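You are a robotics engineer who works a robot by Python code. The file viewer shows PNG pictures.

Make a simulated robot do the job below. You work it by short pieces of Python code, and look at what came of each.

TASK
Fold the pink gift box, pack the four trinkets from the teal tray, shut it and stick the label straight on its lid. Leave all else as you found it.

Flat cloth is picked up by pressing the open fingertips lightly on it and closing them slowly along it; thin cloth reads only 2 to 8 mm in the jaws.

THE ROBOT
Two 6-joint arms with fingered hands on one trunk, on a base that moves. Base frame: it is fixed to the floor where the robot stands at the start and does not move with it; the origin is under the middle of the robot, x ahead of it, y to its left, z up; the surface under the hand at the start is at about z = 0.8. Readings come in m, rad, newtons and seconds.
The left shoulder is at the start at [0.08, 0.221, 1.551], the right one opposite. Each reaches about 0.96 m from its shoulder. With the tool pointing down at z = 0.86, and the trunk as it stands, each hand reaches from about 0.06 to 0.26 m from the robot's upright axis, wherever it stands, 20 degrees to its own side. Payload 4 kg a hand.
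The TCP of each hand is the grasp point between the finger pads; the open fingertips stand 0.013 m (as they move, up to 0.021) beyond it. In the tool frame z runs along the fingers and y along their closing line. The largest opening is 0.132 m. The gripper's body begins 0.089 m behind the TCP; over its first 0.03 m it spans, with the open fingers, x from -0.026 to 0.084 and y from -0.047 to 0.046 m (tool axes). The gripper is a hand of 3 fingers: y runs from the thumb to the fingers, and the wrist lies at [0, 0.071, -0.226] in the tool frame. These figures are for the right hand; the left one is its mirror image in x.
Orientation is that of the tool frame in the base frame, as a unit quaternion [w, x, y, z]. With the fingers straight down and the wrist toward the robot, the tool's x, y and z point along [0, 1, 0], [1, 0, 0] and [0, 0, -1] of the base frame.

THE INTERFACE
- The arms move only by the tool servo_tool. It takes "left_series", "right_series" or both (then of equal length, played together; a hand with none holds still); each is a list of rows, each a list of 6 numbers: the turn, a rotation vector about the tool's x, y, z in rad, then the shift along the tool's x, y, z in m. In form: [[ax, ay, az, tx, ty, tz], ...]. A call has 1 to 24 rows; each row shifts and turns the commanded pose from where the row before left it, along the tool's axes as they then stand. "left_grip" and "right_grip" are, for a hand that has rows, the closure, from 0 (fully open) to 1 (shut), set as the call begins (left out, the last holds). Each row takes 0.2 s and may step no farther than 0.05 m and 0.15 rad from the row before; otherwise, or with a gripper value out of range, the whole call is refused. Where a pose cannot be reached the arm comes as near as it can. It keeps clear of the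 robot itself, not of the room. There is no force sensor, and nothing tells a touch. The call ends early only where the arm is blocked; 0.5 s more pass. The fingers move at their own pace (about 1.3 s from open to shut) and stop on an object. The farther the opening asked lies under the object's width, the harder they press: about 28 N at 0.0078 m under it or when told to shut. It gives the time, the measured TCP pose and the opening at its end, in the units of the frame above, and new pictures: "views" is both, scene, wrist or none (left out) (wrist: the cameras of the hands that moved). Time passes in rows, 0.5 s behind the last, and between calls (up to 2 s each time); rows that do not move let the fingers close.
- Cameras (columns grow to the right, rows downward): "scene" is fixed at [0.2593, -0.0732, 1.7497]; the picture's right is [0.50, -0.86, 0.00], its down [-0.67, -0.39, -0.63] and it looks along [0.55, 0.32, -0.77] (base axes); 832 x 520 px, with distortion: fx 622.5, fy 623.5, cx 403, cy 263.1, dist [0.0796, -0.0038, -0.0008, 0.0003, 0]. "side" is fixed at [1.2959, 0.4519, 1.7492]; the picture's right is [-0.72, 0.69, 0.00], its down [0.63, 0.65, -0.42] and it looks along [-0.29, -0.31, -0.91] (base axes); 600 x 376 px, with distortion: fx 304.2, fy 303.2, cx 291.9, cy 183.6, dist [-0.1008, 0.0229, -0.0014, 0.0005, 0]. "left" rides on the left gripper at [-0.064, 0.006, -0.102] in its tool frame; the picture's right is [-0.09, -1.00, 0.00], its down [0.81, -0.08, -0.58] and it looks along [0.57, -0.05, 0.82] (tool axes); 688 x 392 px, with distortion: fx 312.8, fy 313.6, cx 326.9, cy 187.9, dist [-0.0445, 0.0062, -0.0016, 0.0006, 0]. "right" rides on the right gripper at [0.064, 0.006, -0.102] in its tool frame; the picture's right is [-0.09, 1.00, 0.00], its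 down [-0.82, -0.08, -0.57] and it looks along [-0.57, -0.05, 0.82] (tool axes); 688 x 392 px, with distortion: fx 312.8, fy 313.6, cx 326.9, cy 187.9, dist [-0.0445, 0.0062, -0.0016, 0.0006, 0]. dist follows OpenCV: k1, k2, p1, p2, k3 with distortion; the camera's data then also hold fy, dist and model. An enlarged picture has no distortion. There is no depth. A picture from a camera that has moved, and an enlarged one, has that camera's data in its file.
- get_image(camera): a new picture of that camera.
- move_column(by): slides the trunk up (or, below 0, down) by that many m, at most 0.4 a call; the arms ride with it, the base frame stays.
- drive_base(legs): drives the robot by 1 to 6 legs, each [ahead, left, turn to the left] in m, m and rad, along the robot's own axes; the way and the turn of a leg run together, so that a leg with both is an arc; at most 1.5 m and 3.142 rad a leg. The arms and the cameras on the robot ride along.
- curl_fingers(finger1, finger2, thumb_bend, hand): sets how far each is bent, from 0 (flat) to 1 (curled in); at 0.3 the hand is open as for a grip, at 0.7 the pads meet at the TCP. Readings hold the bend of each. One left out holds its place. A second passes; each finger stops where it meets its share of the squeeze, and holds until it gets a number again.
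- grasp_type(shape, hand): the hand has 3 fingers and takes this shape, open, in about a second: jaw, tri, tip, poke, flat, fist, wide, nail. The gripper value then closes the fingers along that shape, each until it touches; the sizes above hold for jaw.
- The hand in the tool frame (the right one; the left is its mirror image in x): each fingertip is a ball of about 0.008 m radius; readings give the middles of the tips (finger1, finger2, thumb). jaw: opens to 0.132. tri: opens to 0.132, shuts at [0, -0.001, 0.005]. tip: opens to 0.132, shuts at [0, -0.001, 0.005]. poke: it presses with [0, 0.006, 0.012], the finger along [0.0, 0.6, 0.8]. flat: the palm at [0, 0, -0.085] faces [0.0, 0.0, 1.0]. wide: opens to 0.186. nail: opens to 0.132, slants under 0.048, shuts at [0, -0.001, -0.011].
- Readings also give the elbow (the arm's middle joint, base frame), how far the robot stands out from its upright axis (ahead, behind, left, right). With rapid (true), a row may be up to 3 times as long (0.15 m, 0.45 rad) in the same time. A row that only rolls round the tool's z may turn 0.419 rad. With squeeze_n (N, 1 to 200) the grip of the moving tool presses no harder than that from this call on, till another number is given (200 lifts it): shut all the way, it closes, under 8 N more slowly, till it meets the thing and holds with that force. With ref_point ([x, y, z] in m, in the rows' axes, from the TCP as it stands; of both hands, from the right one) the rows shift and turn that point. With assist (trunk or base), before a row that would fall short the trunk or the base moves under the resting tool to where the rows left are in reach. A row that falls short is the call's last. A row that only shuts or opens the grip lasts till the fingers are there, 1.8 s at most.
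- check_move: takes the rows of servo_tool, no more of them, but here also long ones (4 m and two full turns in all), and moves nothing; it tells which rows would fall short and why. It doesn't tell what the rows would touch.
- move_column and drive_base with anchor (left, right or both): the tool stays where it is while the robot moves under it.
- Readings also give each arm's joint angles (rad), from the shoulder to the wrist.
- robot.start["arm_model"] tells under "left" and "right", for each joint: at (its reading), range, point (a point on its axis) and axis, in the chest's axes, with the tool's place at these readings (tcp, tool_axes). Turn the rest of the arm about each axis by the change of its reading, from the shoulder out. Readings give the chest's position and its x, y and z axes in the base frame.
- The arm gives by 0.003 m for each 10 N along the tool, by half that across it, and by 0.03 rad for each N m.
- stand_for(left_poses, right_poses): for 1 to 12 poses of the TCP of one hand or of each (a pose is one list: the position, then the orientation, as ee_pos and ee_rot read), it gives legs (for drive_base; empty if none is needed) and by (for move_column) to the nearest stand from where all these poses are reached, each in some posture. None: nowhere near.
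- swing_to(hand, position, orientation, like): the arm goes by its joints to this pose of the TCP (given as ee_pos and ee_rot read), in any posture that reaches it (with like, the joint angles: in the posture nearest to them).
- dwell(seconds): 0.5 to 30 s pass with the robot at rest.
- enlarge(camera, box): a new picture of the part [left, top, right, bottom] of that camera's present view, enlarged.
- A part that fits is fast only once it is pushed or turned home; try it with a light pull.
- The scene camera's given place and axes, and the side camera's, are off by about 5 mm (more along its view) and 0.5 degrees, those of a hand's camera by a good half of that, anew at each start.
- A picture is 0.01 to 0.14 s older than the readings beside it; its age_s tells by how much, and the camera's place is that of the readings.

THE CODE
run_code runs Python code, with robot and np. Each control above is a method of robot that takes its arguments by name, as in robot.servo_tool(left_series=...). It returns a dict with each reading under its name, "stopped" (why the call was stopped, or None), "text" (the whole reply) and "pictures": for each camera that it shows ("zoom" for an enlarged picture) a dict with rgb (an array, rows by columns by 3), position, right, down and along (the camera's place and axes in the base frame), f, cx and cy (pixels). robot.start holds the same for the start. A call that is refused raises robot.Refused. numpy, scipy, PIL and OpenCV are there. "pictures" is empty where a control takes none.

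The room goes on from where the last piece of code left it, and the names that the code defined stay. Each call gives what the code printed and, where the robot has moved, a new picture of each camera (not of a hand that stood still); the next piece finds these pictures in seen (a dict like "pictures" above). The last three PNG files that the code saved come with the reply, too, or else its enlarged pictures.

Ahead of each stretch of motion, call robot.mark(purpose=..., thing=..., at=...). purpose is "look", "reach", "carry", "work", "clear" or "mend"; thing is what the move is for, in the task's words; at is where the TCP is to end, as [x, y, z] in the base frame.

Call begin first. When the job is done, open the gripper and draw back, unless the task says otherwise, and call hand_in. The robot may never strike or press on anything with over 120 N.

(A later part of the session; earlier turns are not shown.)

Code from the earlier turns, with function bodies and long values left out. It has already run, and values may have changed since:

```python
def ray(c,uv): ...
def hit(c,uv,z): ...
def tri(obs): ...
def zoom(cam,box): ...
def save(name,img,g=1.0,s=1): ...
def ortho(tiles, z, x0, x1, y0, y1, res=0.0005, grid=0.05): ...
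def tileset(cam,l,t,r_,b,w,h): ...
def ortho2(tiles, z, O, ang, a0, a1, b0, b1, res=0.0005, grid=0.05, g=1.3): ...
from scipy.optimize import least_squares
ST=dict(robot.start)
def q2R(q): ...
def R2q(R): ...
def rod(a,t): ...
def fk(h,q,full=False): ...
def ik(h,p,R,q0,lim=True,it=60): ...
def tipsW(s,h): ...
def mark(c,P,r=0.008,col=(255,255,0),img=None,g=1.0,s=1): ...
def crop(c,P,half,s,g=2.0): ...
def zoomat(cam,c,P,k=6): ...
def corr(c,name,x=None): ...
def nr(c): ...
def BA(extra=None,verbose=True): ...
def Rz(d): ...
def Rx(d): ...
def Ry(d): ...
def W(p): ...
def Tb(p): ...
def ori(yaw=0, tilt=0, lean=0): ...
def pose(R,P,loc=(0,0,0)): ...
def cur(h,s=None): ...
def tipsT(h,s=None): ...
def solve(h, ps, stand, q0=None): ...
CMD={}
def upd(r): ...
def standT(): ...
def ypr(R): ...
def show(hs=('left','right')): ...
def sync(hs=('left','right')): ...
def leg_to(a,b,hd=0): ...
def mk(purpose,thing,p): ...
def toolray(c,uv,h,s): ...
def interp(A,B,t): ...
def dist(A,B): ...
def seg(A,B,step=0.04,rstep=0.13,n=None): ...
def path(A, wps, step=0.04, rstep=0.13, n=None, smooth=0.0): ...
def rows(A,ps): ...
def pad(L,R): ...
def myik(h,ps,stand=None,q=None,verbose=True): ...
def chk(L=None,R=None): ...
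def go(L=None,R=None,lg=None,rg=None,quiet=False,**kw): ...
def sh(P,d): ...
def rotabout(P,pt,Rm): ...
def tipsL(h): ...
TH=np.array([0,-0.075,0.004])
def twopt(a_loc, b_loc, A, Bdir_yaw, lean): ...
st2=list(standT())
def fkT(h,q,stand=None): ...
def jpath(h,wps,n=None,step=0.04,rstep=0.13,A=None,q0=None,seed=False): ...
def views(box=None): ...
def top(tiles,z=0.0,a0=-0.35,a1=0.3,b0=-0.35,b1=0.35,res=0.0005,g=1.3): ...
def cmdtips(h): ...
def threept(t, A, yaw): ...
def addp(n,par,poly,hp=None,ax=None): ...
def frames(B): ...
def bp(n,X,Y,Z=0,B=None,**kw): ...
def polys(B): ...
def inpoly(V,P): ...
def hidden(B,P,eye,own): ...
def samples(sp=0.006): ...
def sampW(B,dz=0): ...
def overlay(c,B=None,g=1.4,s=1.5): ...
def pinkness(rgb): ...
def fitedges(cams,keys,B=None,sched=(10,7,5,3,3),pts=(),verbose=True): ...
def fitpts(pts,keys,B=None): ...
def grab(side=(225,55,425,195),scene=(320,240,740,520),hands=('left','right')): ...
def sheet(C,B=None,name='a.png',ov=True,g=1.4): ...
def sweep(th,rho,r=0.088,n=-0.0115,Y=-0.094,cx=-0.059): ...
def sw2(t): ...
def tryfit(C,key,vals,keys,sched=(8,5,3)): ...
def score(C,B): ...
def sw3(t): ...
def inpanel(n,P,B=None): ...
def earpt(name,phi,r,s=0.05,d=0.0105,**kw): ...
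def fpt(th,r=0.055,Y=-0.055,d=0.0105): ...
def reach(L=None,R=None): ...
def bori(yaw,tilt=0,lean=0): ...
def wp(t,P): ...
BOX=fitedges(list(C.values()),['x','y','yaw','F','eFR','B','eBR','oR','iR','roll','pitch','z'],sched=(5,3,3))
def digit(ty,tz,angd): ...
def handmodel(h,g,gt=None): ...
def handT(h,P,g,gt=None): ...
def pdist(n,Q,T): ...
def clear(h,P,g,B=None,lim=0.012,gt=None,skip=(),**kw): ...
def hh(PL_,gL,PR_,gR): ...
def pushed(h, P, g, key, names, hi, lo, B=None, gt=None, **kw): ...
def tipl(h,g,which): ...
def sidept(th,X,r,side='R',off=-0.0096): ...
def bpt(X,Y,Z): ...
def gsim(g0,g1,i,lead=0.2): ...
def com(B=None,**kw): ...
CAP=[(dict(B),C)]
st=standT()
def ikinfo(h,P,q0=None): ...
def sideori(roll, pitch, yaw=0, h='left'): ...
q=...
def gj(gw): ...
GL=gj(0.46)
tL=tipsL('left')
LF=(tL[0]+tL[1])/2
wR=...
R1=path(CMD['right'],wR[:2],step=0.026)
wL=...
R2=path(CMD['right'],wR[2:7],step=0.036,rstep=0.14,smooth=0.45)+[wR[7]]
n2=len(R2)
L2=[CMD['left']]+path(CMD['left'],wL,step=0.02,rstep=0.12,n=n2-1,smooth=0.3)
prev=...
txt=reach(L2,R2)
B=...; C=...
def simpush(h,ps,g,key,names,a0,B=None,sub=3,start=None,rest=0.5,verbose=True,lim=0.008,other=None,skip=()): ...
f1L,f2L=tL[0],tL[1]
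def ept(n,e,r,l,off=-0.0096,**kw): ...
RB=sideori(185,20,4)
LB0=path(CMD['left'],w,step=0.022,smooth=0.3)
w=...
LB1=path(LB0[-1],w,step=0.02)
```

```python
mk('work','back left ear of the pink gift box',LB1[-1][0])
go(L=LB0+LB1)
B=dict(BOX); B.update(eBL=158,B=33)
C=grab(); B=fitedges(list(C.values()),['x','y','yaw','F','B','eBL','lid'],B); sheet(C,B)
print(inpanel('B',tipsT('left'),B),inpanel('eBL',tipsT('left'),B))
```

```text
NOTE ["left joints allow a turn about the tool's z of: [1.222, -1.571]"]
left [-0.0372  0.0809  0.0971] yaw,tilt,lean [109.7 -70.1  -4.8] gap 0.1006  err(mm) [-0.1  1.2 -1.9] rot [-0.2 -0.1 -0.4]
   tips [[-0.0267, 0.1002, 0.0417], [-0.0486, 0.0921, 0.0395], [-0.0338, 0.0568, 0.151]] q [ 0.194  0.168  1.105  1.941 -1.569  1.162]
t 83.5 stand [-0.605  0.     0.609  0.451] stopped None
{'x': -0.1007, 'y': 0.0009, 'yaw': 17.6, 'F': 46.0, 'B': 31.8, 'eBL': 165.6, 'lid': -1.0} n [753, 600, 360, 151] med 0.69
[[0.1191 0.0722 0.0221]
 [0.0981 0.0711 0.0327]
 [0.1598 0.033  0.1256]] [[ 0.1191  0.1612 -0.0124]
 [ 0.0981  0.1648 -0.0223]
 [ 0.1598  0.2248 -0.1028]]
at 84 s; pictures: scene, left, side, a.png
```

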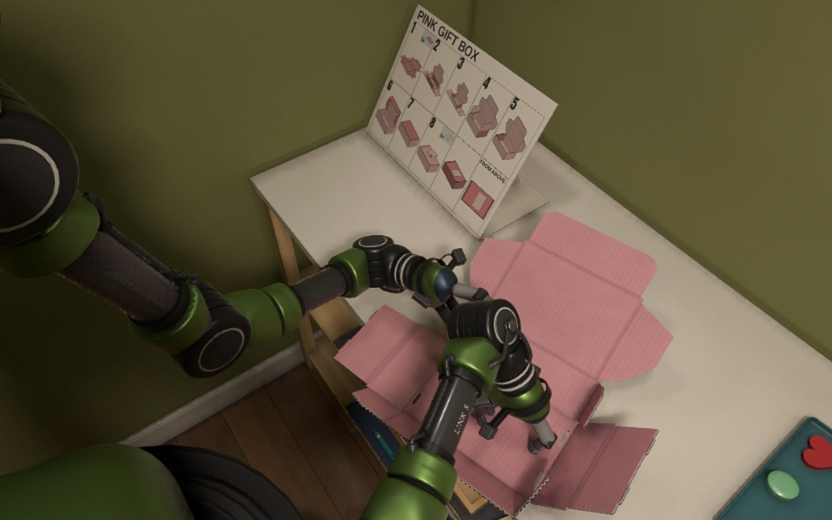

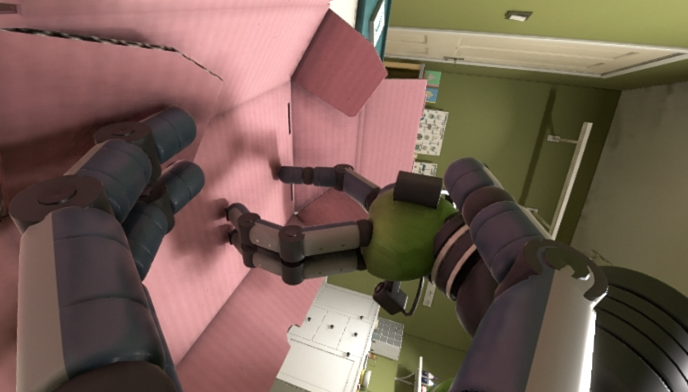

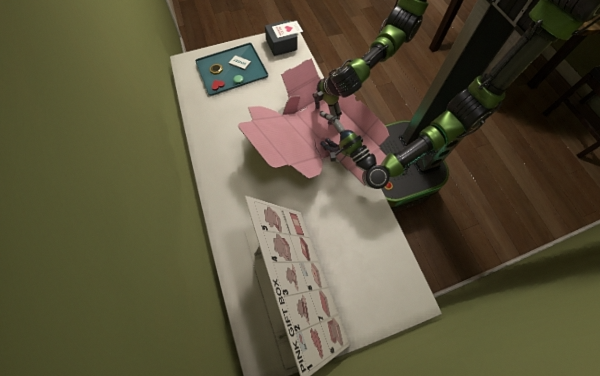

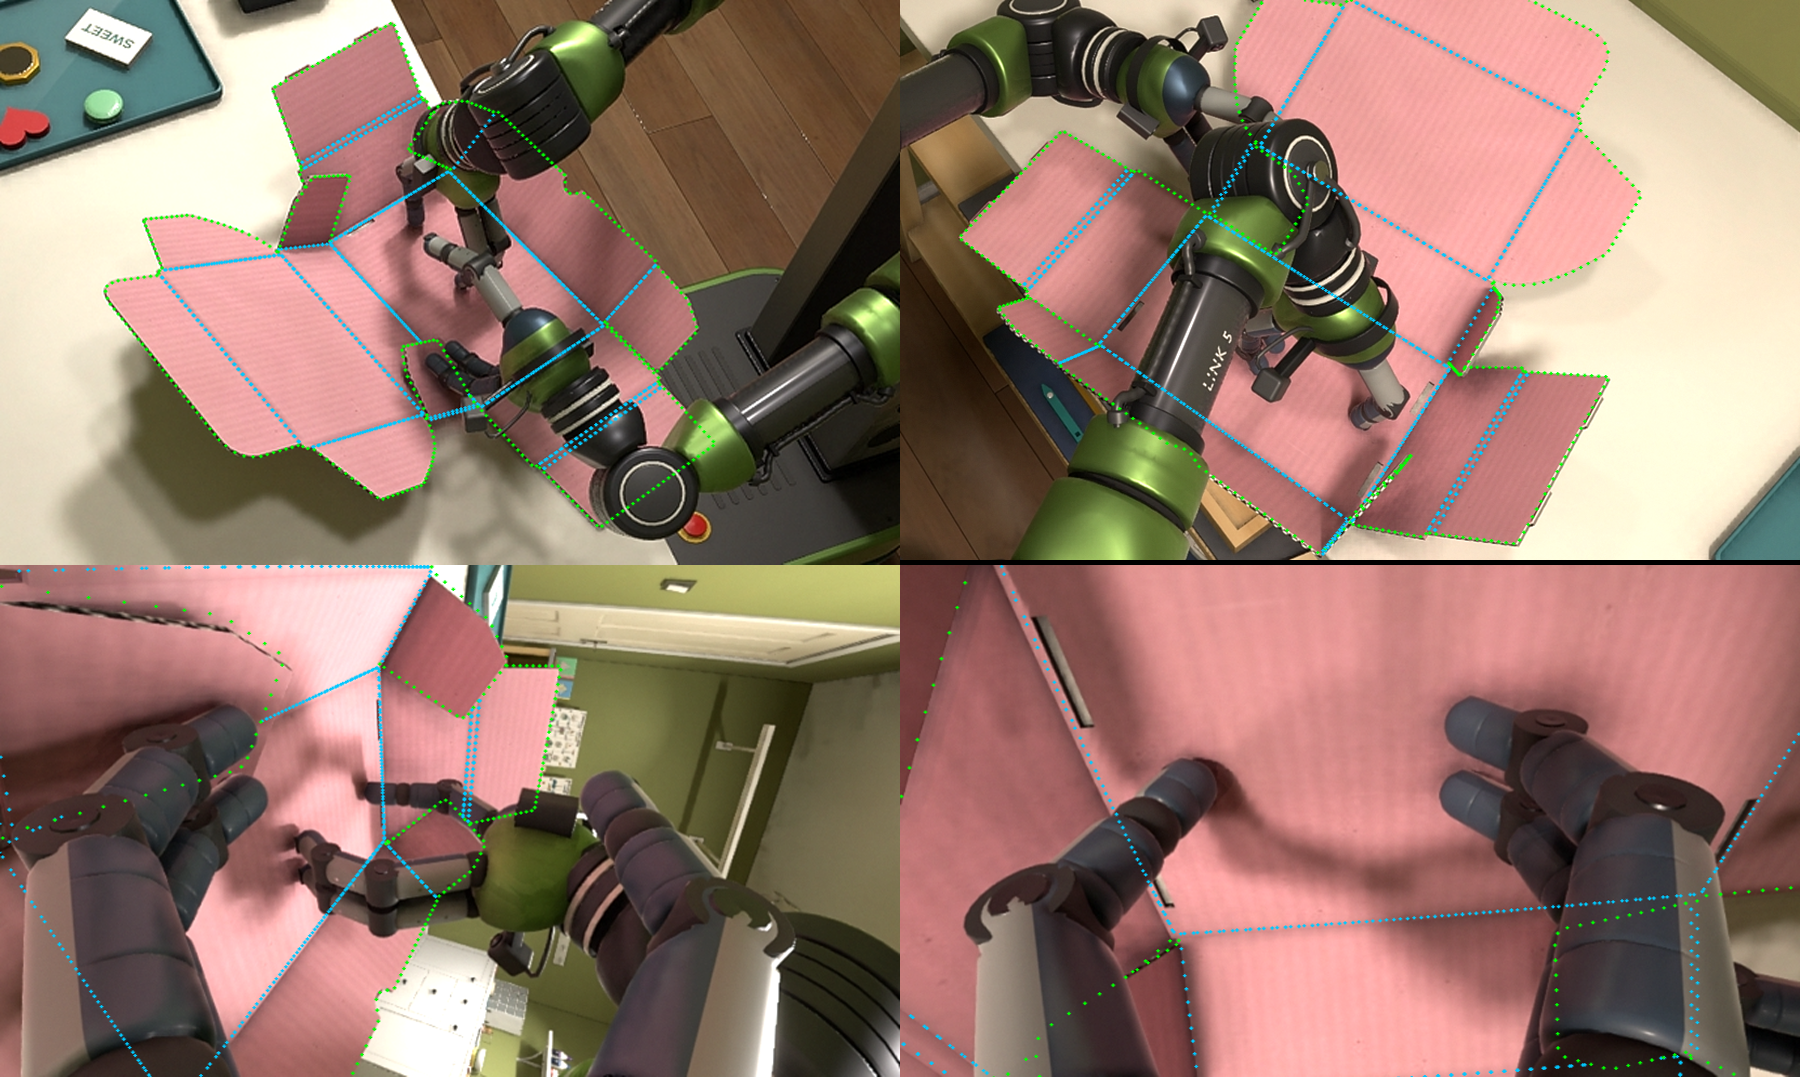

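```python
BOX.update(B); BOX.update(eBL=80,lid=0)
RF=sideori(140,12,0)
w=[pose(sideori(183,20,4),bp('B',0.112,0.118,0.042),f1L),pose(sideori(174,18,3),bpt(0.05,0.165,0.048),LF),pose(sideori(152,14,0),bpt(-0.06,0.212,0.036),LF),pose(RF,ept('eFL',0,0.04,0.102,-0.012),LF),pose(RF,ept('eFL',0,0.04,0.086,-0.017),LF),pose(RF,ept('eFL',0,0.039,0.062,-0.014),LF)]
LF0=path(CMD['left'],w,step=0.03,smooth=0.35)
w=[pose(RF,ept('eFL',e,r,l),LF) for e,r,l in((15,0.038,0.054),(40,0.037,0.051),(65,0.036,0.05),(90,0.036,0.049),(115,0.036,0.047),(140,0.036,0.046),(168,0.036,0.046))]
LF1=path(LF0[-1],w,step=0.021)
simpush('left',LF0+LF1,GL,'eFL',['eFL'],0,other=(cur('right'),0.48))
myik('left',LF0+LF1); print(reach(L=LF0+LF1))
```

```text
0 eFL=0 144mm ('eFL', 'f2prox', [-0.028, 0.153, 0.147]) {'eBL': 'f1mid -9.4'} thtip/wrist 56
1 eFL=0 135mm ('eFL', 'f2tip', [-0.023, 0.125, 0.132]) {'eBL': 'f2tip -8.0'} thtip/wrist 63
2 eFL=0 122mm ('eFL', 'f2tip', [-0.03, 0.152, 0.121]) {} thtip/wrist 81
3 eFL=0 100mm ('eFL', 'f2tip', [-0.044, 0.171, 0.103]) {} thtip/wrist 93
4 eFL=0 72mm ('eFL', 'f2tip', [-0.064, 0.184, 0.079]) {} thtip/wrist 102
5 eFL=0 48mm ('eFL', 'f2tip', [-0.084, 0.198, 0.056]) {} thtip/wrist 115
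6 eFL=0 30mm ('eFL', 'f2tip', [-0.103, 0.209, 0.032]) {} thtip/wrist 131
7 eFL=0 17mm ('eFL', 'f2tip', [-0.119, 0.213, 0.004]) {} thtip/wrist 147
8 eFL=0 13mm ('eFL', 'f2tip', [-0.129, 0.204, -0.015]) {} thtip/wrist 151
9 eFL=0 0mm ('eFL', 'f1dist', [-0.106, 0.189, -0.009]) {} thtip/wrist 130
10 eFL=15 0mm ('eFL', 'f1tip', [-0.103, 0.17, -0.009]) {} thtip/wrist 115
11 eFL=35 0mm ('eFL', 'f1tip', [-0.102, 0.167, -0.009]) {} thtip/wrist 101
12 eFL=57 0mm ('eFL', 'f2tip', [-0.125, 0.161, -0.009]) {} thtip/wrist 86
13 eFL=79 0mm ('eFL', 'f2tip', [-0.125, 0.161, -0.009]) {} thtip/wrist 71
14 eFL=102 0mm ('eFL', 'f2tip', [-0.125, 0.16, -0.009]) {} thtip/wrist 58
15 eFL=125 0mm ('eFL', 'f2tip', [-0.125, 0.16, -0.009]) {} thtip/wrist 48
16 eFL=148 0mm ('eFL', 'f2tip', [-0.125, 0.16, -0.009]) {} thtip/wrist 44
17 eFL=170 0mm ('eFL', 'f2tip', [-0.125, 0.162, -0.009]) {} thtip/palm 39
left 18 rows; ik err 0.0000 margin,row,joint (np.float64(0.31), 6, 4) max dq 0.12 q end [ 0.13 -0.25  1.45  2.14 -1.17  1.7 ]
every row is in reach
at 84 s; pictures: scene, side
```

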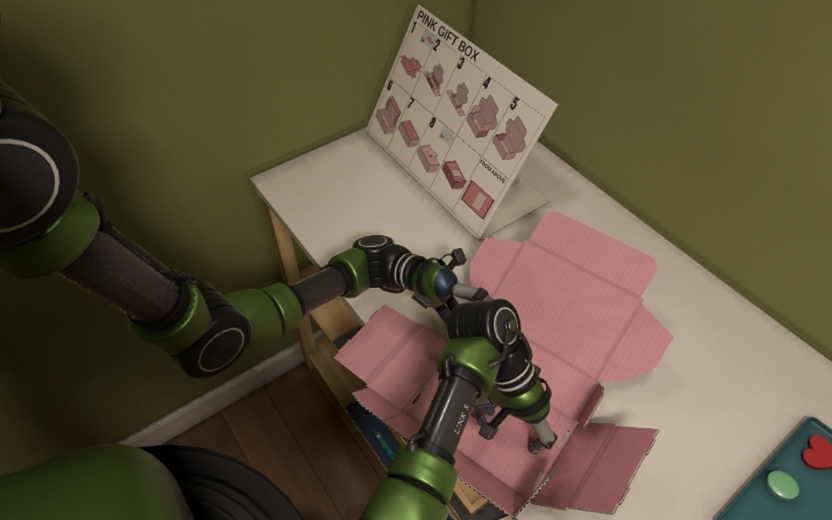

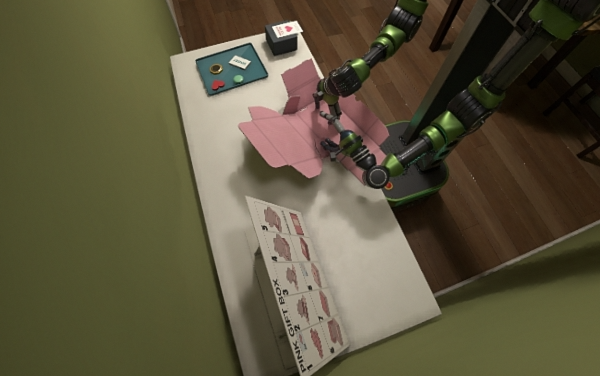

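```python
mk('work','front left ear of the pink gift box',LF1[-1][0])
go(L=LF0+LF1)
B=dict(BOX); B.update(eFL=160,F=39)
C=grab(); B=fitedges(list(C.values()),['x','y','yaw','F','B','eBL','eFL'],B); sheet(C,B)
print(inpanel('F',tipsT('left'),B),inpanel('eFL',tipsT('left'),B))
```

```text
NOTE ["left joints allow a turn about the tool's z of: [1.396, -0.873]"]
left [-0.1698  0.0511  0.0821] yaw,tilt,lean [116.9 -74.9  39.1] gap 0.0995  err(mm) [-0.2  2.3 -1.1] rot [-0.4 -0.  -0.3]
   tips [[-0.1985, 0.0476, 0.0299], [-0.2143, 0.0395, 0.0453], [-0.13, 0.0499, 0.1258]] q [ 0.147 -0.253  1.449  2.143 -1.182  1.705]
t 87.8 stand [-0.604 -0.     0.608  0.451] stopped None
{'x': -0.1006, 'y': 0.0004, 'yaw': 17.7, 'F': 44.6, 'B': 30.9, 'eBL': 84.2, 'eFL': 167.0} n [808, 600, 259, 139] med 0.7
[[-0.0994  0.0746  0.019 ]
 [-0.1227  0.0718  0.0176]
 [-0.1197  0.056   0.1336]] [[-0.0994  0.1578 -0.011 ]
 [-0.1227  0.1603 -0.0091]
 [-0.1197  0.2017 -0.1185]]
at 88 s; pictures: scene, left, side, a.png
```

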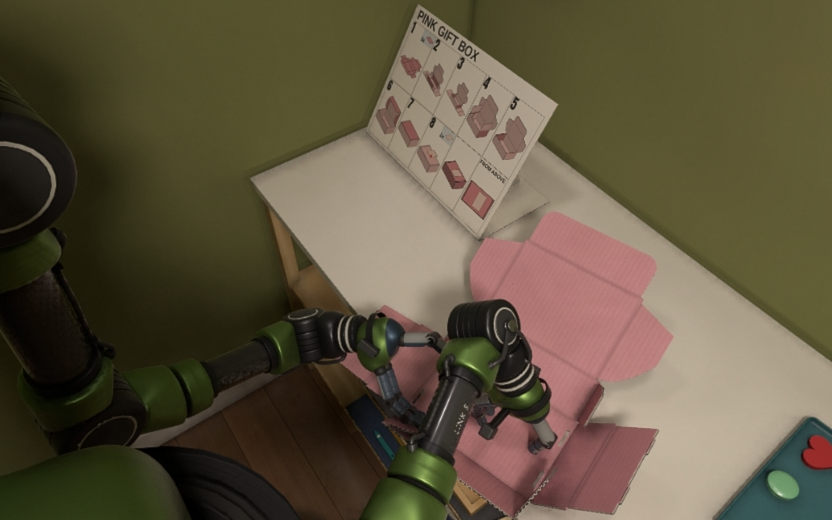

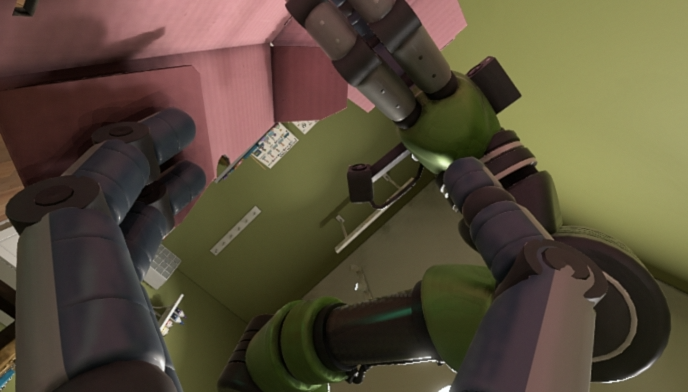

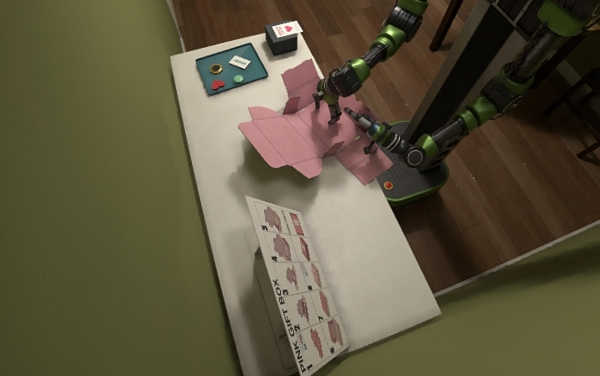

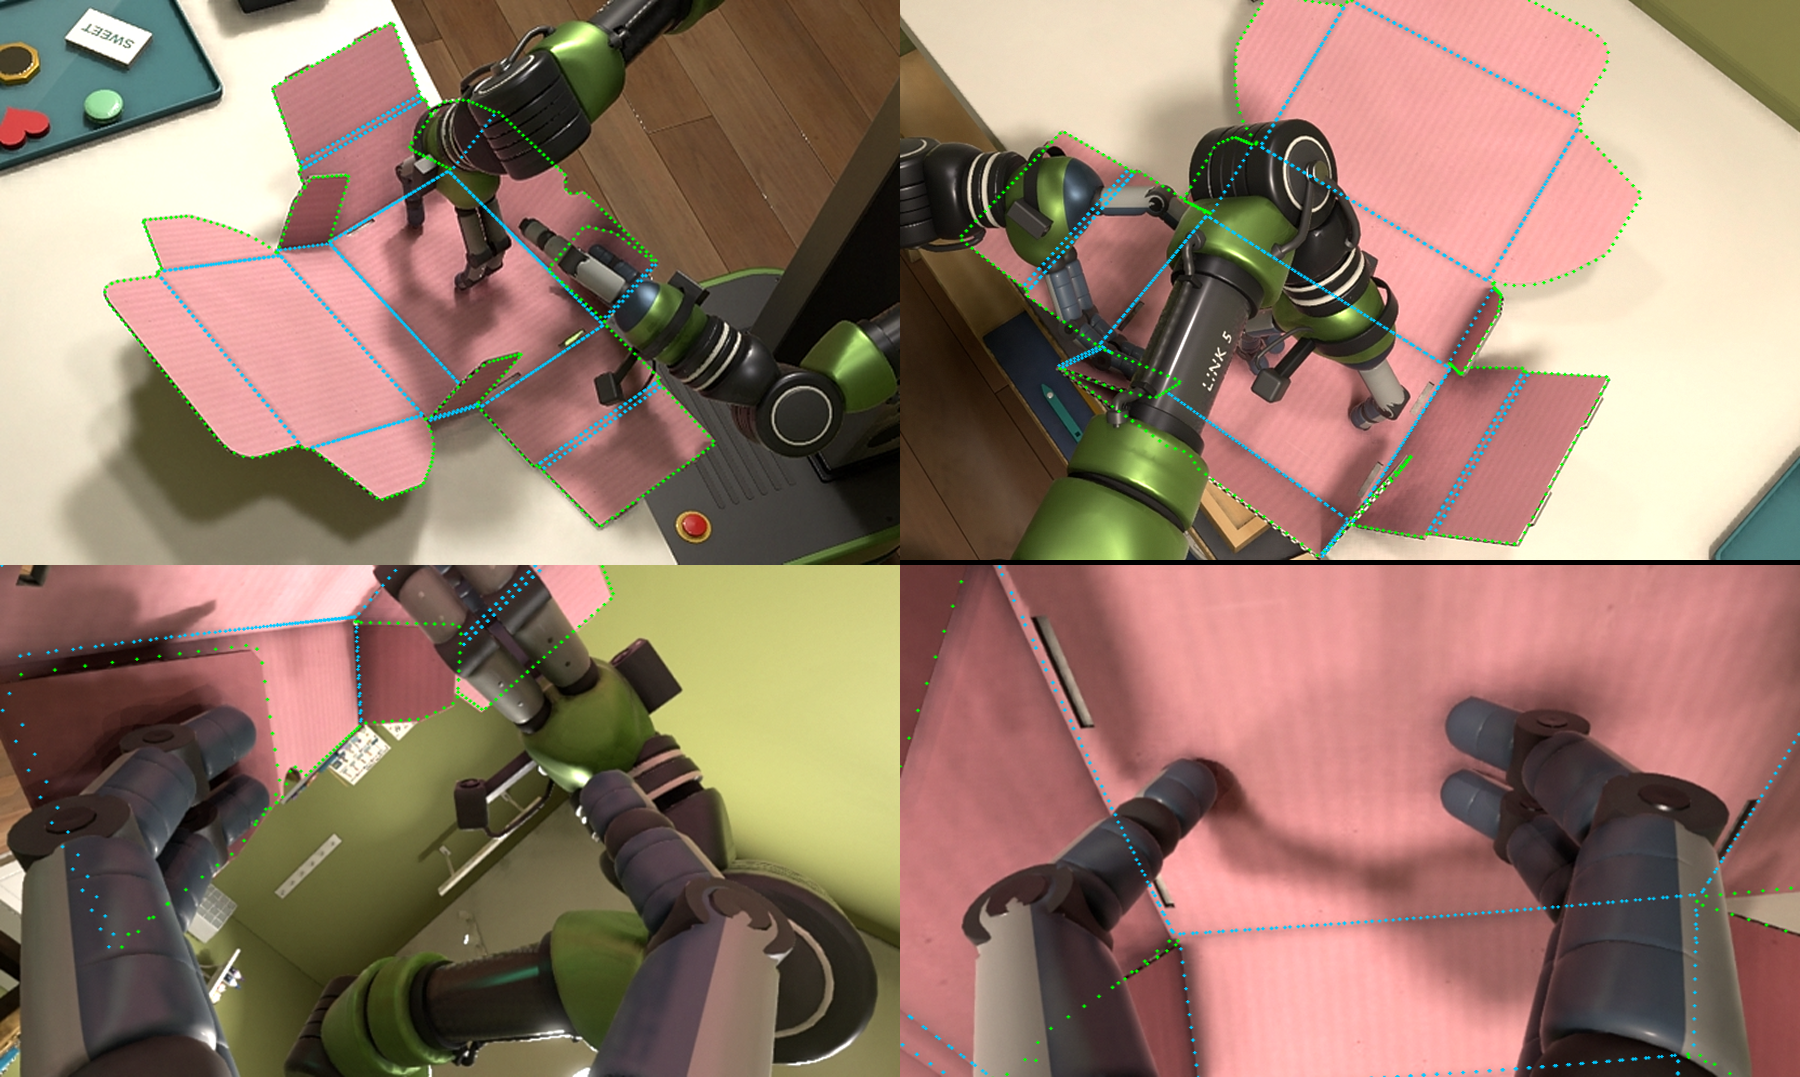

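```python
BOX.update(B); BOX.update(eFL=83,eBL=82)
def gpar(gg):
    if gg>=0: return 0.005,9.5-27*gg
    u=-gg/0.41; return 0.005-0.018*u**1.5,9.5+30*u
def handmodel(h,g,gt=None):
    sx=1 if h=='right' else -1; S=[];N=[]
    gt=g if gt is None else gt
    for nm,x,sy,gg in(('f1',0.012*sx,1,g),('f2',-0.012*sx,1,g),('th',0,-1,gt)):
        tz,an=gpar(gg); J=digit(0.074-0.066*gg+(0.001 if sy<0 else 0),tz-(0.001 if sy<0 else 0),an)
        for k,(r0,r1,part) in enumerate(((0.012,0.011,'prox'),(0.0105,0.0095,'mid'),(0.009,0.008,'dist'))):
            for t in np.linspace(0,1,7):
                p=J[k]*(1-t)+J[k+1]*t; S.append([x,sy*p[0],p[1],r0*(1-t)+r1*t]); N.append(nm+('tip' if k==2 and t==1 else part))
    for y in(-0.02,0,0.02):
        for z in(-0.112,-0.13): S.append([0,y,z,0.028]); N.append('palm')
    for t in np.linspace(0,1,5): S.append([0,0.071*t,-0.15-0.076*t,0.038+0.016*t]); N.append('wrist')
    S.append([0.07*sx,0.006,-0.116,0.02]); N.append('cam'); S.append([0.045*sx,0.006,-0.13,0.012]); N.append('cam'); S.append([-0.032*sx,0.0,-0.125,0.013]); N.append('box')
    return np.array(S),np.array(N)
def dpt(h,g,which,back=0.016):
    S,N=handmodel(h,g); i=list(N).index(which+'tip'); d=S[i,:3]-S[i-6,:3]; return S[i,:3]-d/np.linalg.norm(d)*back
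def toppt(w,th,n,up=0.0,side='L'):
    r=np.interp(n,[0,0.0475,0.0735],[0.0735,0.070,0.0565])+0.0088+up
    return ept('e'+w+side,BOX['e'+w+side],r,n,-0.0008,**{w:th})
PITCH=10
def holdpose(g,pf,pb,anchor='mid'):
    a,b=dpt('left',g,'f1'),dpt('left',g,'th'); d=inpanel('base',pb)-inpanel('base',pf)
    def f_(x):
        v=Rz(-BOX['yaw'])@sideori(x[0],PITCH,0)@(b-a); return [np.arctan2(v[2],v[0])-np.arctan2(d[2],d[0])]
    roll=least_squares(f_,[85]).x[0]; R=sideori(roll,PITCH,0)
    t={'mid':0.5,'f':0,'b':1}[anchor]; return pose(R,pf*(1-t)+pb*t,a*(1-t)+b*t),roll
def gfor(pf,pb):
    d=inpanel('base',pb)-inpanel('base',pf); s=np.hypot(d[0],d[2])
    return least_squares(lambda x:[(np.linalg.norm(dpt('left',x[0],'f1')-dpt('left',x[0],'th'))-s)*100],[0.1]).x[0]
def gw(g): return 1-(1-g)*0.132/0.186
pf0=toppt('F',44.6,0.036); pb1=toppt('B',78,0.041); G1=gfor(pf0,pb1); print('G1',G1,gw(G1),inpanel('base',pf0),inpanel('base',pb1))
TB=dpt('left',G1,'th')
La=path(CMD['left'],[pose(sideori(138,12,0),bp('F',-0.111,0.115,0.034),LF),pose(sideori(122,11,0),bp('F',-0.10,0.152,0.034),LF)],step=0.025,smooth=0.3)
A1=sh(La[-1],(0,0,0.10))
w=[pose(sideori(88,PITCH),toppt('B',31,0.036,0.035)+[0,0,0.008],TB),pose(sideori(80,PITCH),toppt('B',31,0.036,0.012),TB),pose(sideori(79,PITCH),toppt('B',31,0.036,0.002),TB)]
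Lc=path(A1,w,step=0.03,rstep=0.12,smooth=0.4)
w=[pose(sideori(rl,PITCH),toppt('B',th,n),TB) for th,n,rl in((38,0.037,79),(48,0.038,78),(58,0.039,78.5),(68,0.040,80),(78,0.041,82.5))]+[holdpose(G1,pf0,pb1)[0]]
Ld=path(Lc[-1],w,step=0.016,rstep=0.06)
st2=(st[0],st[1],st[2]+0.10,st[3])
q=myik('left',La,verbose=False)[-1]; q=solve('left',A1,st2,q)[0]; myik('left',Lc+Ld,st2,q)
for P in La: print(clear('left',P,GL,lim=0.008))
simpush('left',Lc+Ld,lambda i:gsim(GL,G1,i),'B',['eBL'],31,start=A1,rest=0.5,lim=0.012,other=(cur('right'),0.48))
print(clear('right',cur('right'),0.48,F=89,B=89,eFR=85,eBR=85,lim=0.03))
```

```text
Traceback (most recent call last):
  File "code74", line 35, in <module>
    pf0=toppt('F',44.6,0.036); pb1=toppt('B',78,0.041); G1=gfor(pf0,pb1); print('G1',G1,gw(G1),inpanel('base',pf0),inpanel('base',pb1))
                                   ~~~~~^^^^^^^^^^^^^^
  File "code74", line 23, in toppt
    return ept('e'+w+side,BOX['e'+w+side],r,n,-0.0008,**{w:th})
  File "code70", line 25, in ept
    return bp(n,sx*(0.0765+r),sy*(0.1145+l),off,**{n:e},**kw)
  File "code30", line 25, in bp
    B=dict(B or BOX); B.update(kw); t,R=frames(B)[n]; return t+R@np.array([X,Y,Z],float)
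TypeError: 'int' object is not iterable
at 88 s; pictures: none, as the robot has not moved
```

```python
def Bw(**kw): d=dict(BOX); d.update(kw); return d
def toppt(w,th,n,up=0.0,side='L'):
    r=np.interp(n,[0,0.0475,0.0735],[0.0735,0.070,0.0565])+0.0088+up
    return bp('e'+w+side,(1 if w=='B' else -1)*(0.0765+r),(1 if side=='L' else -1)*(0.1145+n),-0.0008,Bw(**{w:th}))
pf0=toppt('F',44.6,0.036); pb1=toppt('B',78,0.041); G1=gfor(pf0,pb1); print('G1',G1,gw(G1),inpanel('base',pf0),inpanel('base',pb1))
TB=dpt('left',G1,'th')
La=path(CMD['left'],[pose(sideori(138,12,0),bp('F',-0.111,0.115,0.034),LF),pose(sideori(122,11,0),bp('F',-0.10,0.152,0.034),LF)],step=0.025,smooth=0.3)
A1=sh(La[-1],(0,0,0.10))
w=[pose(sideori(88,PITCH),toppt('B',31,0.036,0.035)+[0,0,0.008],TB),pose(sideori(80,PITCH),toppt('B',31,0.036,0.012),TB),pose(sideori(79,PITCH),toppt('B',31,0.036,0.002),TB)]
Lc=path(A1,w,step=0.03,rstep=0.12,smooth=0.4)
w=[pose(sideori(rl,PITCH),toppt('B',th,n),TB) for th,n,rl in((38,0.037,79),(48,0.038,78),(58,0.039,78.5),(68,0.040,80),(78,0.041,82.5))]+[holdpose(G1,pf0,pb1)[0]]
Ld=path(Lc[-1],w,step=0.016,rstep=0.06)
st2=(st[0],st[1],st[2]+0.10,st[3])
q=myik('left',La,verbose=False)[-1]; q=solve('left',A1,st2,q)[0]; myik('left',Lc+Ld,st2,q)
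for P in La: print(clear('left',P,GL,lim=0.008))
simpush('left',Lc+Ld,lambda i:gsim(GL,G1,i),'B',['eBL'],31,start=A1,rest=0.5,lim=0.012,other=(cur('right'),0.48))
print(clear('right',cur('right'),0.48,Bw(F=89,B=89,eFR=85,eBR=85),lim=0.03))
```

```text
G1 -0.18628226138480602 0.1581222661140086 [-0.1081  0.1189  0.0806] [0.0533 0.1203 0.0852]
left 14 rows; ik err 0.0000 margin,row,joint (np.float64(0.17), 8, 5) max dq 0.12 q end [ 0.25 -0.19  1.23  1.84 -0.83  2.5 ]
{'eFL': 'f2mid -9.9'}
{'eFL': 'f2dist -9.3'}
{'eFL': 'f2tip -5.3'}
{}
{}
0 B=31 94mm ('eBL', 'thtip', [0.17, 0.284, 0.006]) {} thtip/wrist 74
1 B=31 74mm ('eBL', 'thtip', [0.184, 0.253, 0.005]) {} thtip/wrist 96
2 B=31 57mm ('eBL', 'thdist', [0.186, 0.227, -0.003]) {'eFL': 'f1tip 11.0'} f2tip/wrist 96
3 B=31 46mm ('eBL', 'thmid', [0.188, 0.202, -0.011]) {} f2tip/wrist 89
4 B=31 36mm ('eBL', 'thmid', [0.19, 0.176, -0.012]) {} f1tip/f1prox 77
5 B=31 24mm ('eBL', 'thmid', [0.179, 0.161, -0.011]) {} f1tip/f1prox 71
6 B=31 1mm ('eBL', 'thdist', [0.157, 0.153, -0.004]) {} f1tip/f1prox 71
7 B=41 0mm ('eBL', 'thdist', [0.157, 0.149, -0.001]) {'eFL': 'f1dist 10.5'} f1tip/f1prox 77
8 B=50 0mm ('eBL', 'thdist', [0.157, 0.151, -0.0]) {'eFL': 'f1mid 7.6'} f2tip/wrist 78
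9 B=59 0mm ('eBL', 'thdist', [0.157, 0.151, -0.001]) {'eFL': 'f1mid 6.8'} f2tip/wrist 84
10 B=68 0mm ('eBL', 'thdist', [0.157, 0.152, -0.001]) {'eFL': 'f1mid 8.9'} f2tip/wrist 94
11 B=76 0mm ('eBL', 'thdist', [0.157, 0.15, 0.003]) {'eFL': 'f1mid 7.5'} thtip/f2prox 90
12 B=80 0mm ('eBL', 'thdist', [0.157, 0.153, -0.0]) {'eFL': 'f1mid 4.8'} thtip/f2prox 86
13 B=80 0mm ('eBL', 'thdist', [0.157, 0.153, 0.0]) {'eFL': 'f1dist -0.7'} thtip/f2prox 86
{'base': 'f1tip -0.3', 'eFR': 'thprox 10.8', 'eBR': 'thprox 13.4', 'oR': 'thtip 26.8', 'table': 'f1tip 2.2'}
at 88 s; pictures: none, as the robot has not moved
```

```python
mk('clear','front left ear of the pink gift box',La[-1][0])
go(L=La,quiet=True)
print('cmd tips before',np.round(cmdtips('right'),4).tolist())
mk('reach','left ears of the pink gift box',A1[0])
r=upd(robot.move_column(by=0.10,anchor='right')); print(r['stopped'],[l for l in r['text'].split('\n') if l.split(':')[0] not in robot.start])
CMD['left']=sh(CMD['left'],(0,0,0.10)); show()
print('cmd tips after',np.round(cmdtips('right'),4).tolist(),np.round(cmdtips('left'),4).tolist())
C=grab(); B=fitedges(list(C.values()),['x','y','yaw','F','B','eBL','eFL','oR'],BOX); sheet(C,B); CAP.append((dict(B),C))
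```

```text
NOTE ["left joints allow a turn about the tool's z of: [1.047, -0.698]"]
cmd tips before [[-0.12, -0.0056, 0.0027], [-0.0969, 0.0018, 0.0027], [-0.0825, -0.0841, 0.0027]]
None []
left [-0.1635  0.1396  0.1719] yaw,tilt,lean [124.1 -70.3  56.2] gap 0.1  err(mm) [ 1.4  1.6 -0.6] rot [-0.1 -0.3 -0.2]
   tips [[-0.2051, 0.1288, 0.1306], [-0.2166, 0.121, 0.1503], [-0.1131, 0.1451, 0.2024]] q [ 0.457 -0.211  1.422  1.92  -1.251  2.122]
right [-0.0937 -0.0386  0.013 ] yaw,tilt,lean [108.1   0.5  -0.1] gap 0.0685  err(mm) [1.2 4.7 6.5] rot [-0.2 -0.1  0.4]
   tips [[-0.1179, -0.0025, 0.0084], [-0.0951, 0.0049, 0.0084], [-0.0805, -0.0805, 0.0082]] q [-0.539  0.325  0.988 -0.67  -1.513 -1.23 ]
t 91.7 stand [-0.604  0.001  0.708  0.451] stopped None
cmd tips after [[-0.1204, -0.0047, 0.0037], [-0.0973, 0.0027, 0.0037], [-0.082, -0.0828, 0.0037]] [[-0.2045, 0.1294, 0.1307], [-0.2155, 0.1221, 0.1507], [-0.1128, 0.1454, 0.2017]]
{'x': -0.1004, 'y': 0.0007, 'yaw': 17.7, 'F': 43.7, 'B': 30.9, 'eBL': 84.0, 'eFL': 84.9, 'oR': 51.5} n [762, 626, 74, 141] med 0.7
at 92 s; pictures: scene, left, side, a.png
```

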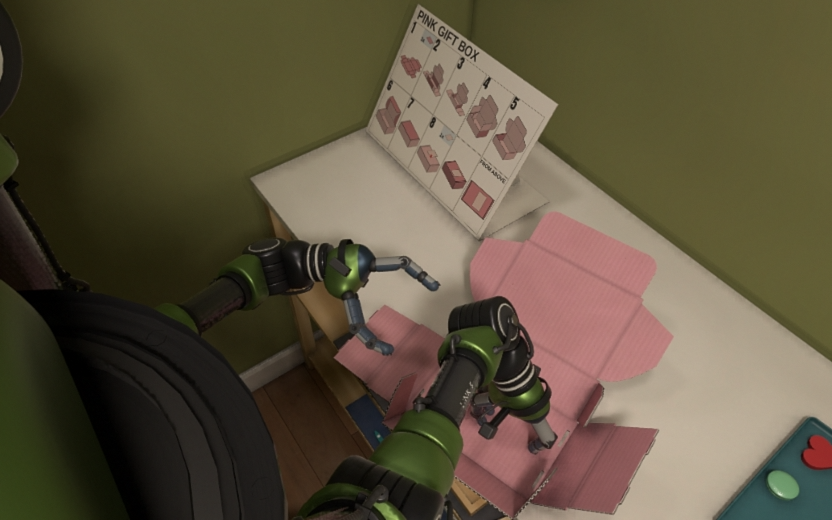

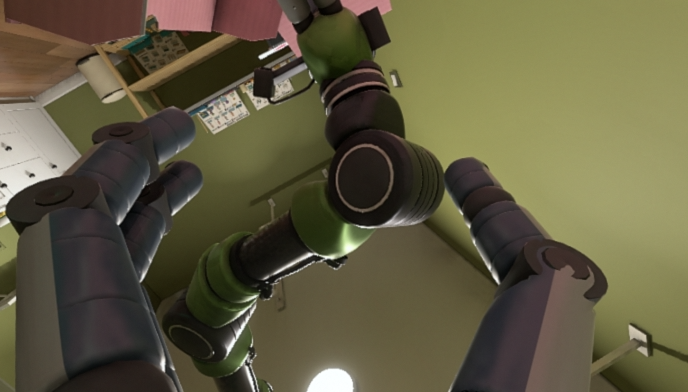

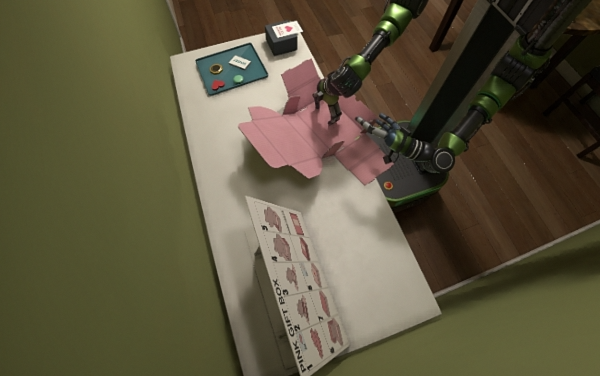

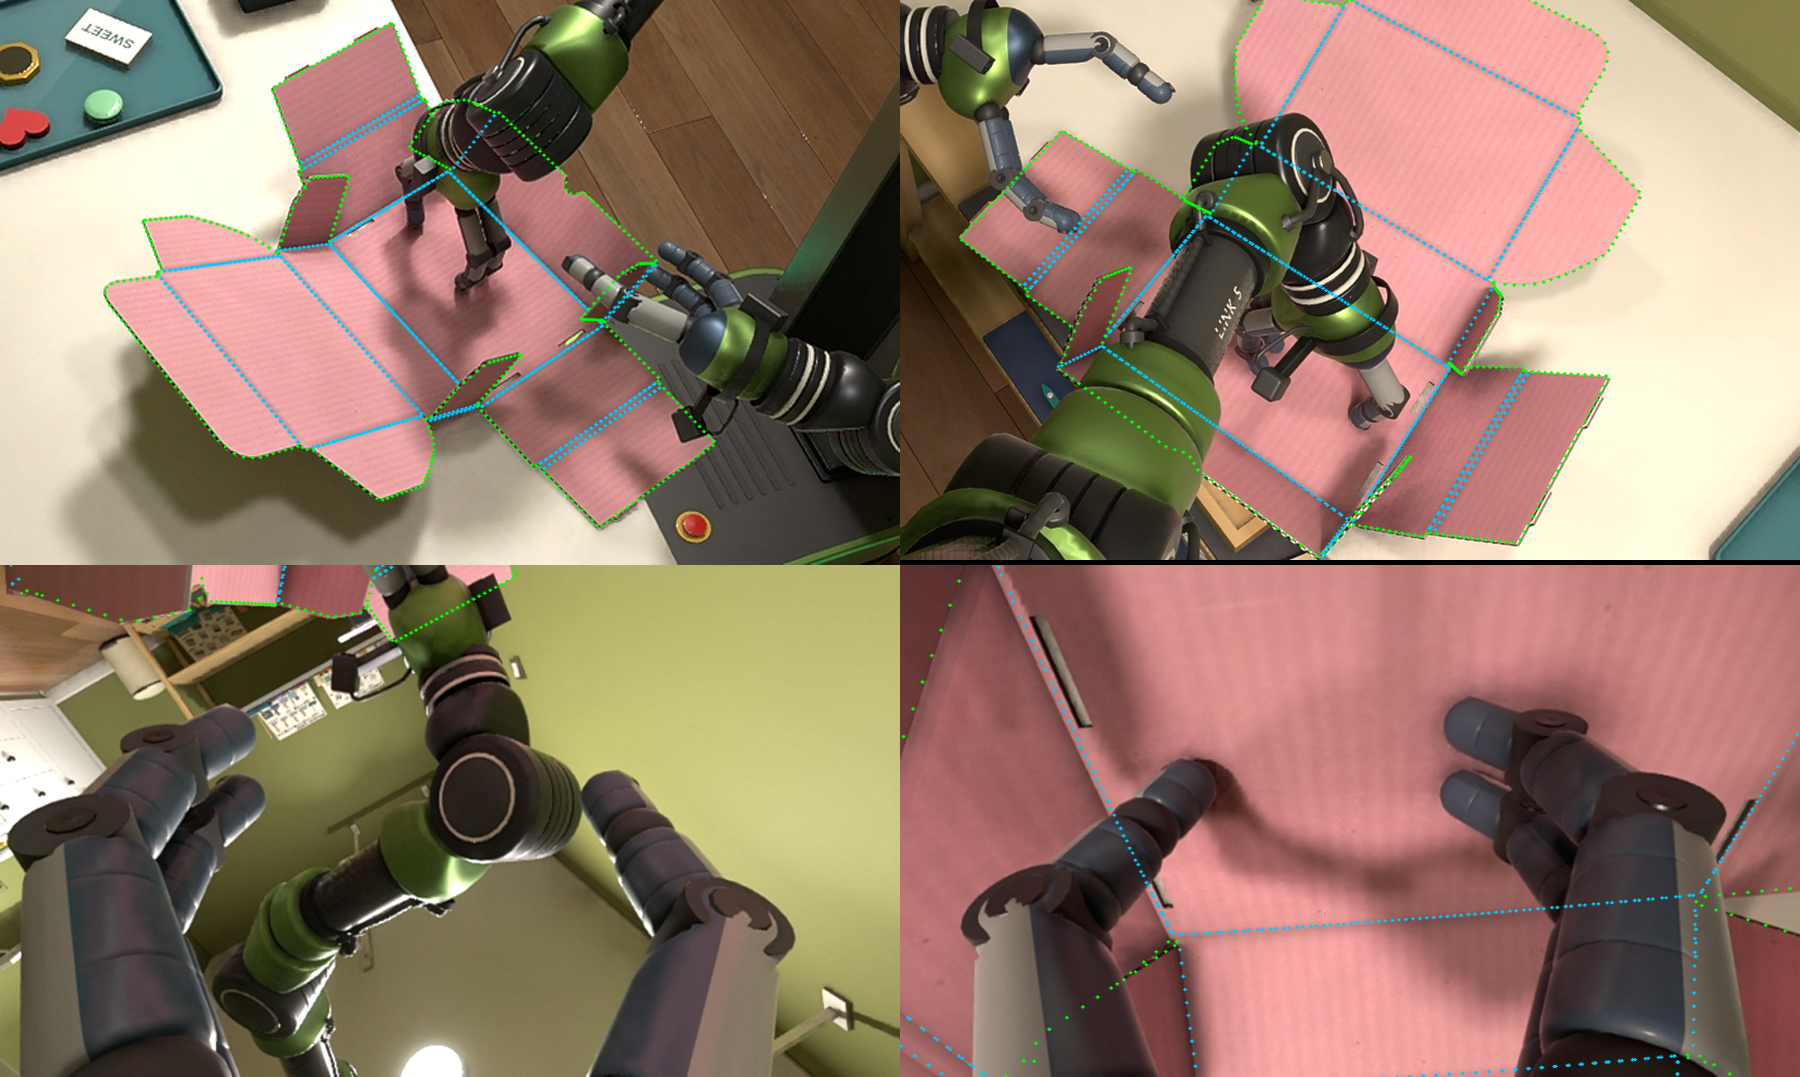

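```python
BOX.update(B); CMD['right']=sh(CMD['right'],(0,0.001,0.001))
def inTool(h,c,uv,x):
    p,R=cur(h); o=Tb(c['position']); d=Tb(c['position']+np.array(ray(c,uv)[1] if isinstance(ray(c,uv),tuple) else ray(c,uv)).ravel()[-3:])-o
    o=(o-p)@R; d=d@R; return o+d*(x-o[0])/d[0]
k=688/900
for nm,uv,x in(('PIP',(70,257),-0.023),('DIP',(160,175),-0.022),('tip',(226,168),-0.012)): print('L',nm,np.round(inTool('left',C['left'],np.array(uv)*k,x),4))
for nm,uv,x in(('PIP',(765,230),0.023),('DIP',(652,155),0.022),('tip',(575,160),0.012)): print('R',nm,np.round(inTool('right',C['right'],np.array(uv)*k,x),4))
print(tipsL('left'),tipsL('right'),ST['left_bend'],ST['right_bend'])
print(np.round(digit(0.0585,0.005,gpar(GL)[1]),4),np.round(digit(0.0423,0.005,gpar(0.48)[1]),4))
z=zoom('scene',(290,220,470,370)); save('b.png',z['rgb'],1.5,1)
```

```text
L PIP [-0.023   0.057  -0.0546]
L DIP [-0.022   0.0594 -0.024 ]
L tip [-0.012   0.0573  0.0017]
R PIP [ 0.023   0.0566 -0.0523]
R DIP [ 0.022   0.0535 -0.0193]
R tip [0.012  0.0438 0.003 ]
[[-0.0118  0.0582  0.0055]
 [ 0.0123  0.0587  0.0058]
 [ 0.0004 -0.059   0.004 ]] [[ 0.0118  0.0418  0.0049]
 [-0.0122  0.0417  0.005 ]
 [ 0.0004 -0.044   0.0044]] [0.4, 0.4, 0.4] [0.49, 0.49, 0.49]
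[[ 0.025  -0.095 ]
 [ 0.0606 -0.0531]
 [ 0.0572 -0.0193]
 [ 0.0585  0.005 ]] [[ 0.025  -0.095 ]
 [ 0.0573 -0.0505]
 [ 0.0438 -0.0193]
 [ 0.0423  0.005 ]]
at 92 s; pictures: b.png
```

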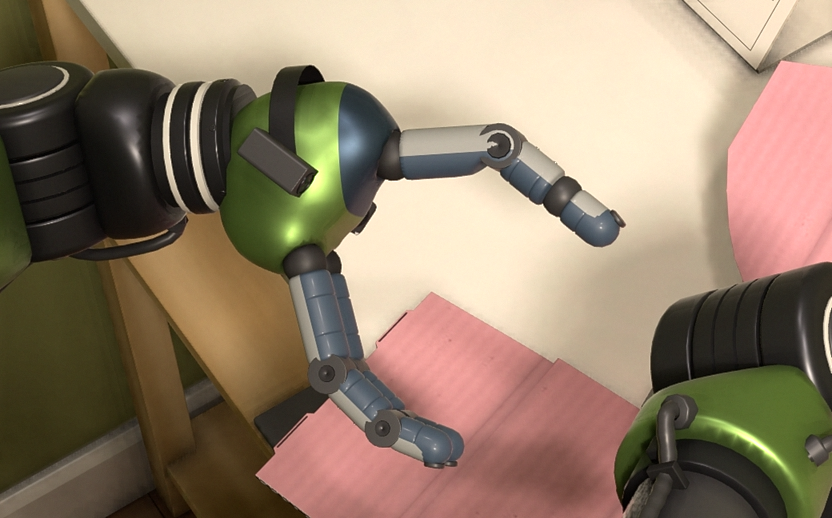

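```python
c=C['right']
for nm,uv,x in(('g0 PIP',(592,178),0.022),('g0 DIP',(558,120),0.021),('g0 tip',(525,115),0.012),('g.9 PIP',(512,170),0.022),('g.9 DIP',(417,122),0.021),('g.9 tip',(364,130),0.012),
               ('g0 thIP',(88,252),0.012),('g0 thmid',(136,212),0),('g0 thtip',(147,174),0),('g.48 thIP',(85,255),0.012),('g.48 thmid',(185,200),0),('g.48 thtip',(222,170),0),('g.9 thIP',(153,237),0.012),('g.9 thmid',(245,190),0),('g.9 thtip',(290,162),0)):
    print(nm,np.round(inTool('right',c,np.array(uv,float),x),4))
```

```text
g0 PIP [ 0.022   0.0588 -0.0519]
g0 DIP [ 0.021   0.0701 -0.0216]
g0 tip [0.012  0.0754 0.0028]
g.9 PIP [ 0.022   0.0444 -0.0464]
g.9 DIP [ 0.021   0.0307 -0.0145]
g.9 tip [0.012  0.0156 0.0023]
g0 thIP [ 0.012  -0.0586 -0.0522]
g0 thmid [ 0.     -0.0676 -0.021 ]
g0 thtip [ 0.     -0.0763  0.0052]
g.48 thIP [ 0.012  -0.0588 -0.0532]
g.48 thmid [ 0.     -0.0512 -0.0161]
g.48 thtip [ 0.     -0.0425  0.0029]
g.9 thIP [ 0.012  -0.043  -0.0483]
g.9 thmid [ 0.     -0.0295 -0.013 ]
g.9 thtip [ 0.     -0.0145  0.0044]
at 92 s; pictures: none, as the robot has not moved
```

```python
GT=np.array([-0.41,-0.2,0,0.24,0.48,0.9,1.0])
JT=np.array([[0.0625,-0.055,0.086,-0.030,0.101,-0.012],[0.060,-0.053,0.078,-0.024,0.0872,-0.001],[0.0585,-0.052,0.069,-0.020,0.074,0.005],[0.059,-0.053,0.061,-0.020,0.0582,0.005],[0.0575,-0.052,0.052,-0.018,0.0423,0.005],[0.044,-0.046,0.030,-0.014,0.0146,0.005],[0.040,-0.044,0.024,-0.013,0.008,0.005]])
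def handmodel(h,g,gt=None):
    sx=1 if h=='right' else -1; S=[];N=[]
    gt=g if gt is None else gt
    for nm,x,sy,gg in(('f1',0.012*sx,1,g),('f2',-0.012*sx,1,g),('th',0,-1,gt)):
        J=np.r_[0.025,-0.095,[np.interp(gg,GT,JT[:,i]) for i in range(6)]].reshape(4,2)
        if sy<0: J[3]+=[0.001,-0.001]
        for k,(r0,r1,part) in enumerate(((0.011,0.011,'prox'),(0.0098,0.009,'mid'),(0.0088,0.008,'dist'))):
            for t in np.linspace(0,1,7):
                p=J[k]*(1-t)+J[k+1]*t; S.append([x,sy*p[0],p[1],r0*(1-t)+r1*t]); N.append(nm+('tip' if k==2 and t==1 else part))
    for y in(-0.018,0,0.018):
        for z in(-0.113,-0.128): S.append([0,y,z,0.028]); N.append('palm')
    for t in np.linspace(0,1,5): S.append([0,0.071*t,-0.16-0.066*t,0.034+0.02*t]); N.append('wrist')
    S.append([0.07*sx,0.006,-0.116,0.019]); N.append('cam'); S.append([0.045*sx,0.006,-0.13,0.012]); N.append('cam'); S.append([-0.032*sx,0.0,-0.125,0.013]); N.append('box')
    return np.array(S),np.array(N)
pf0=toppt('F',43.7,0.037); pb1=toppt('B',78,0.041); G1=gfor(pf0,pb1); print('G1',G1,gw(G1))
TB=dpt('left',G1,'th')
w=[pose(sideori(86,PITCH),toppt('B',31,0.037,0.035)+[0,0,0.012],TB),pose(sideori(79,PITCH),toppt('B',31,0.037,0.014),TB),pose(sideori(78.5,PITCH),toppt('B',31,0.037,0.003),TB)]
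Lc=path(CMD['left'],w,step=0.028,rstep=0.12,smooth=0.4)
simpush('left',Lc,lambda i:gsim(GL,G1,i),'B',['eBL'],31,rest=0.5,lim=0.012,other=(cur('right'),0.48))
myik('left',Lc); txt=reach(L=Lc); print(txt)
```

```text
G1 -0.18613628872707003 0.15822585961304703
0 B=31 95mm ('eBL', 'thtip', [0.17, 0.285, -0.001]) {} thtip/wrist 74
1 B=31 77mm ('eBL', 'thtip', [0.185, 0.256, 0.0]) {} thtip/wrist 95
2 B=31 60mm ('eBL', 'thdist', [0.189, 0.23, -0.003]) {} f2tip/wrist 92
3 B=31 50mm ('eBL', 'thdist', [0.191, 0.204, -0.006]) {} f2tip/wrist 83
4 B=31 41mm ('eBL', 'thmid', [0.193, 0.18, -0.008]) {} f2tip/wrist 76
5 B=31 27mm ('eBL', 'thmid', [0.182, 0.164, -0.011]) {} f1tip/f1prox 71
6 B=31 2mm ('eBL', 'thdist', [0.158, 0.154, -0.004]) {} f1tip/f1prox 69
left 7 rows; ik err 0.0000 margin,row,joint (np.float64(0.25), 6, 5) max dq 0.12 q end [ 0.23  0.    1.08  1.7  -0.77  2.75]
every row is in reach
at 92 s; pictures: scene, side
```

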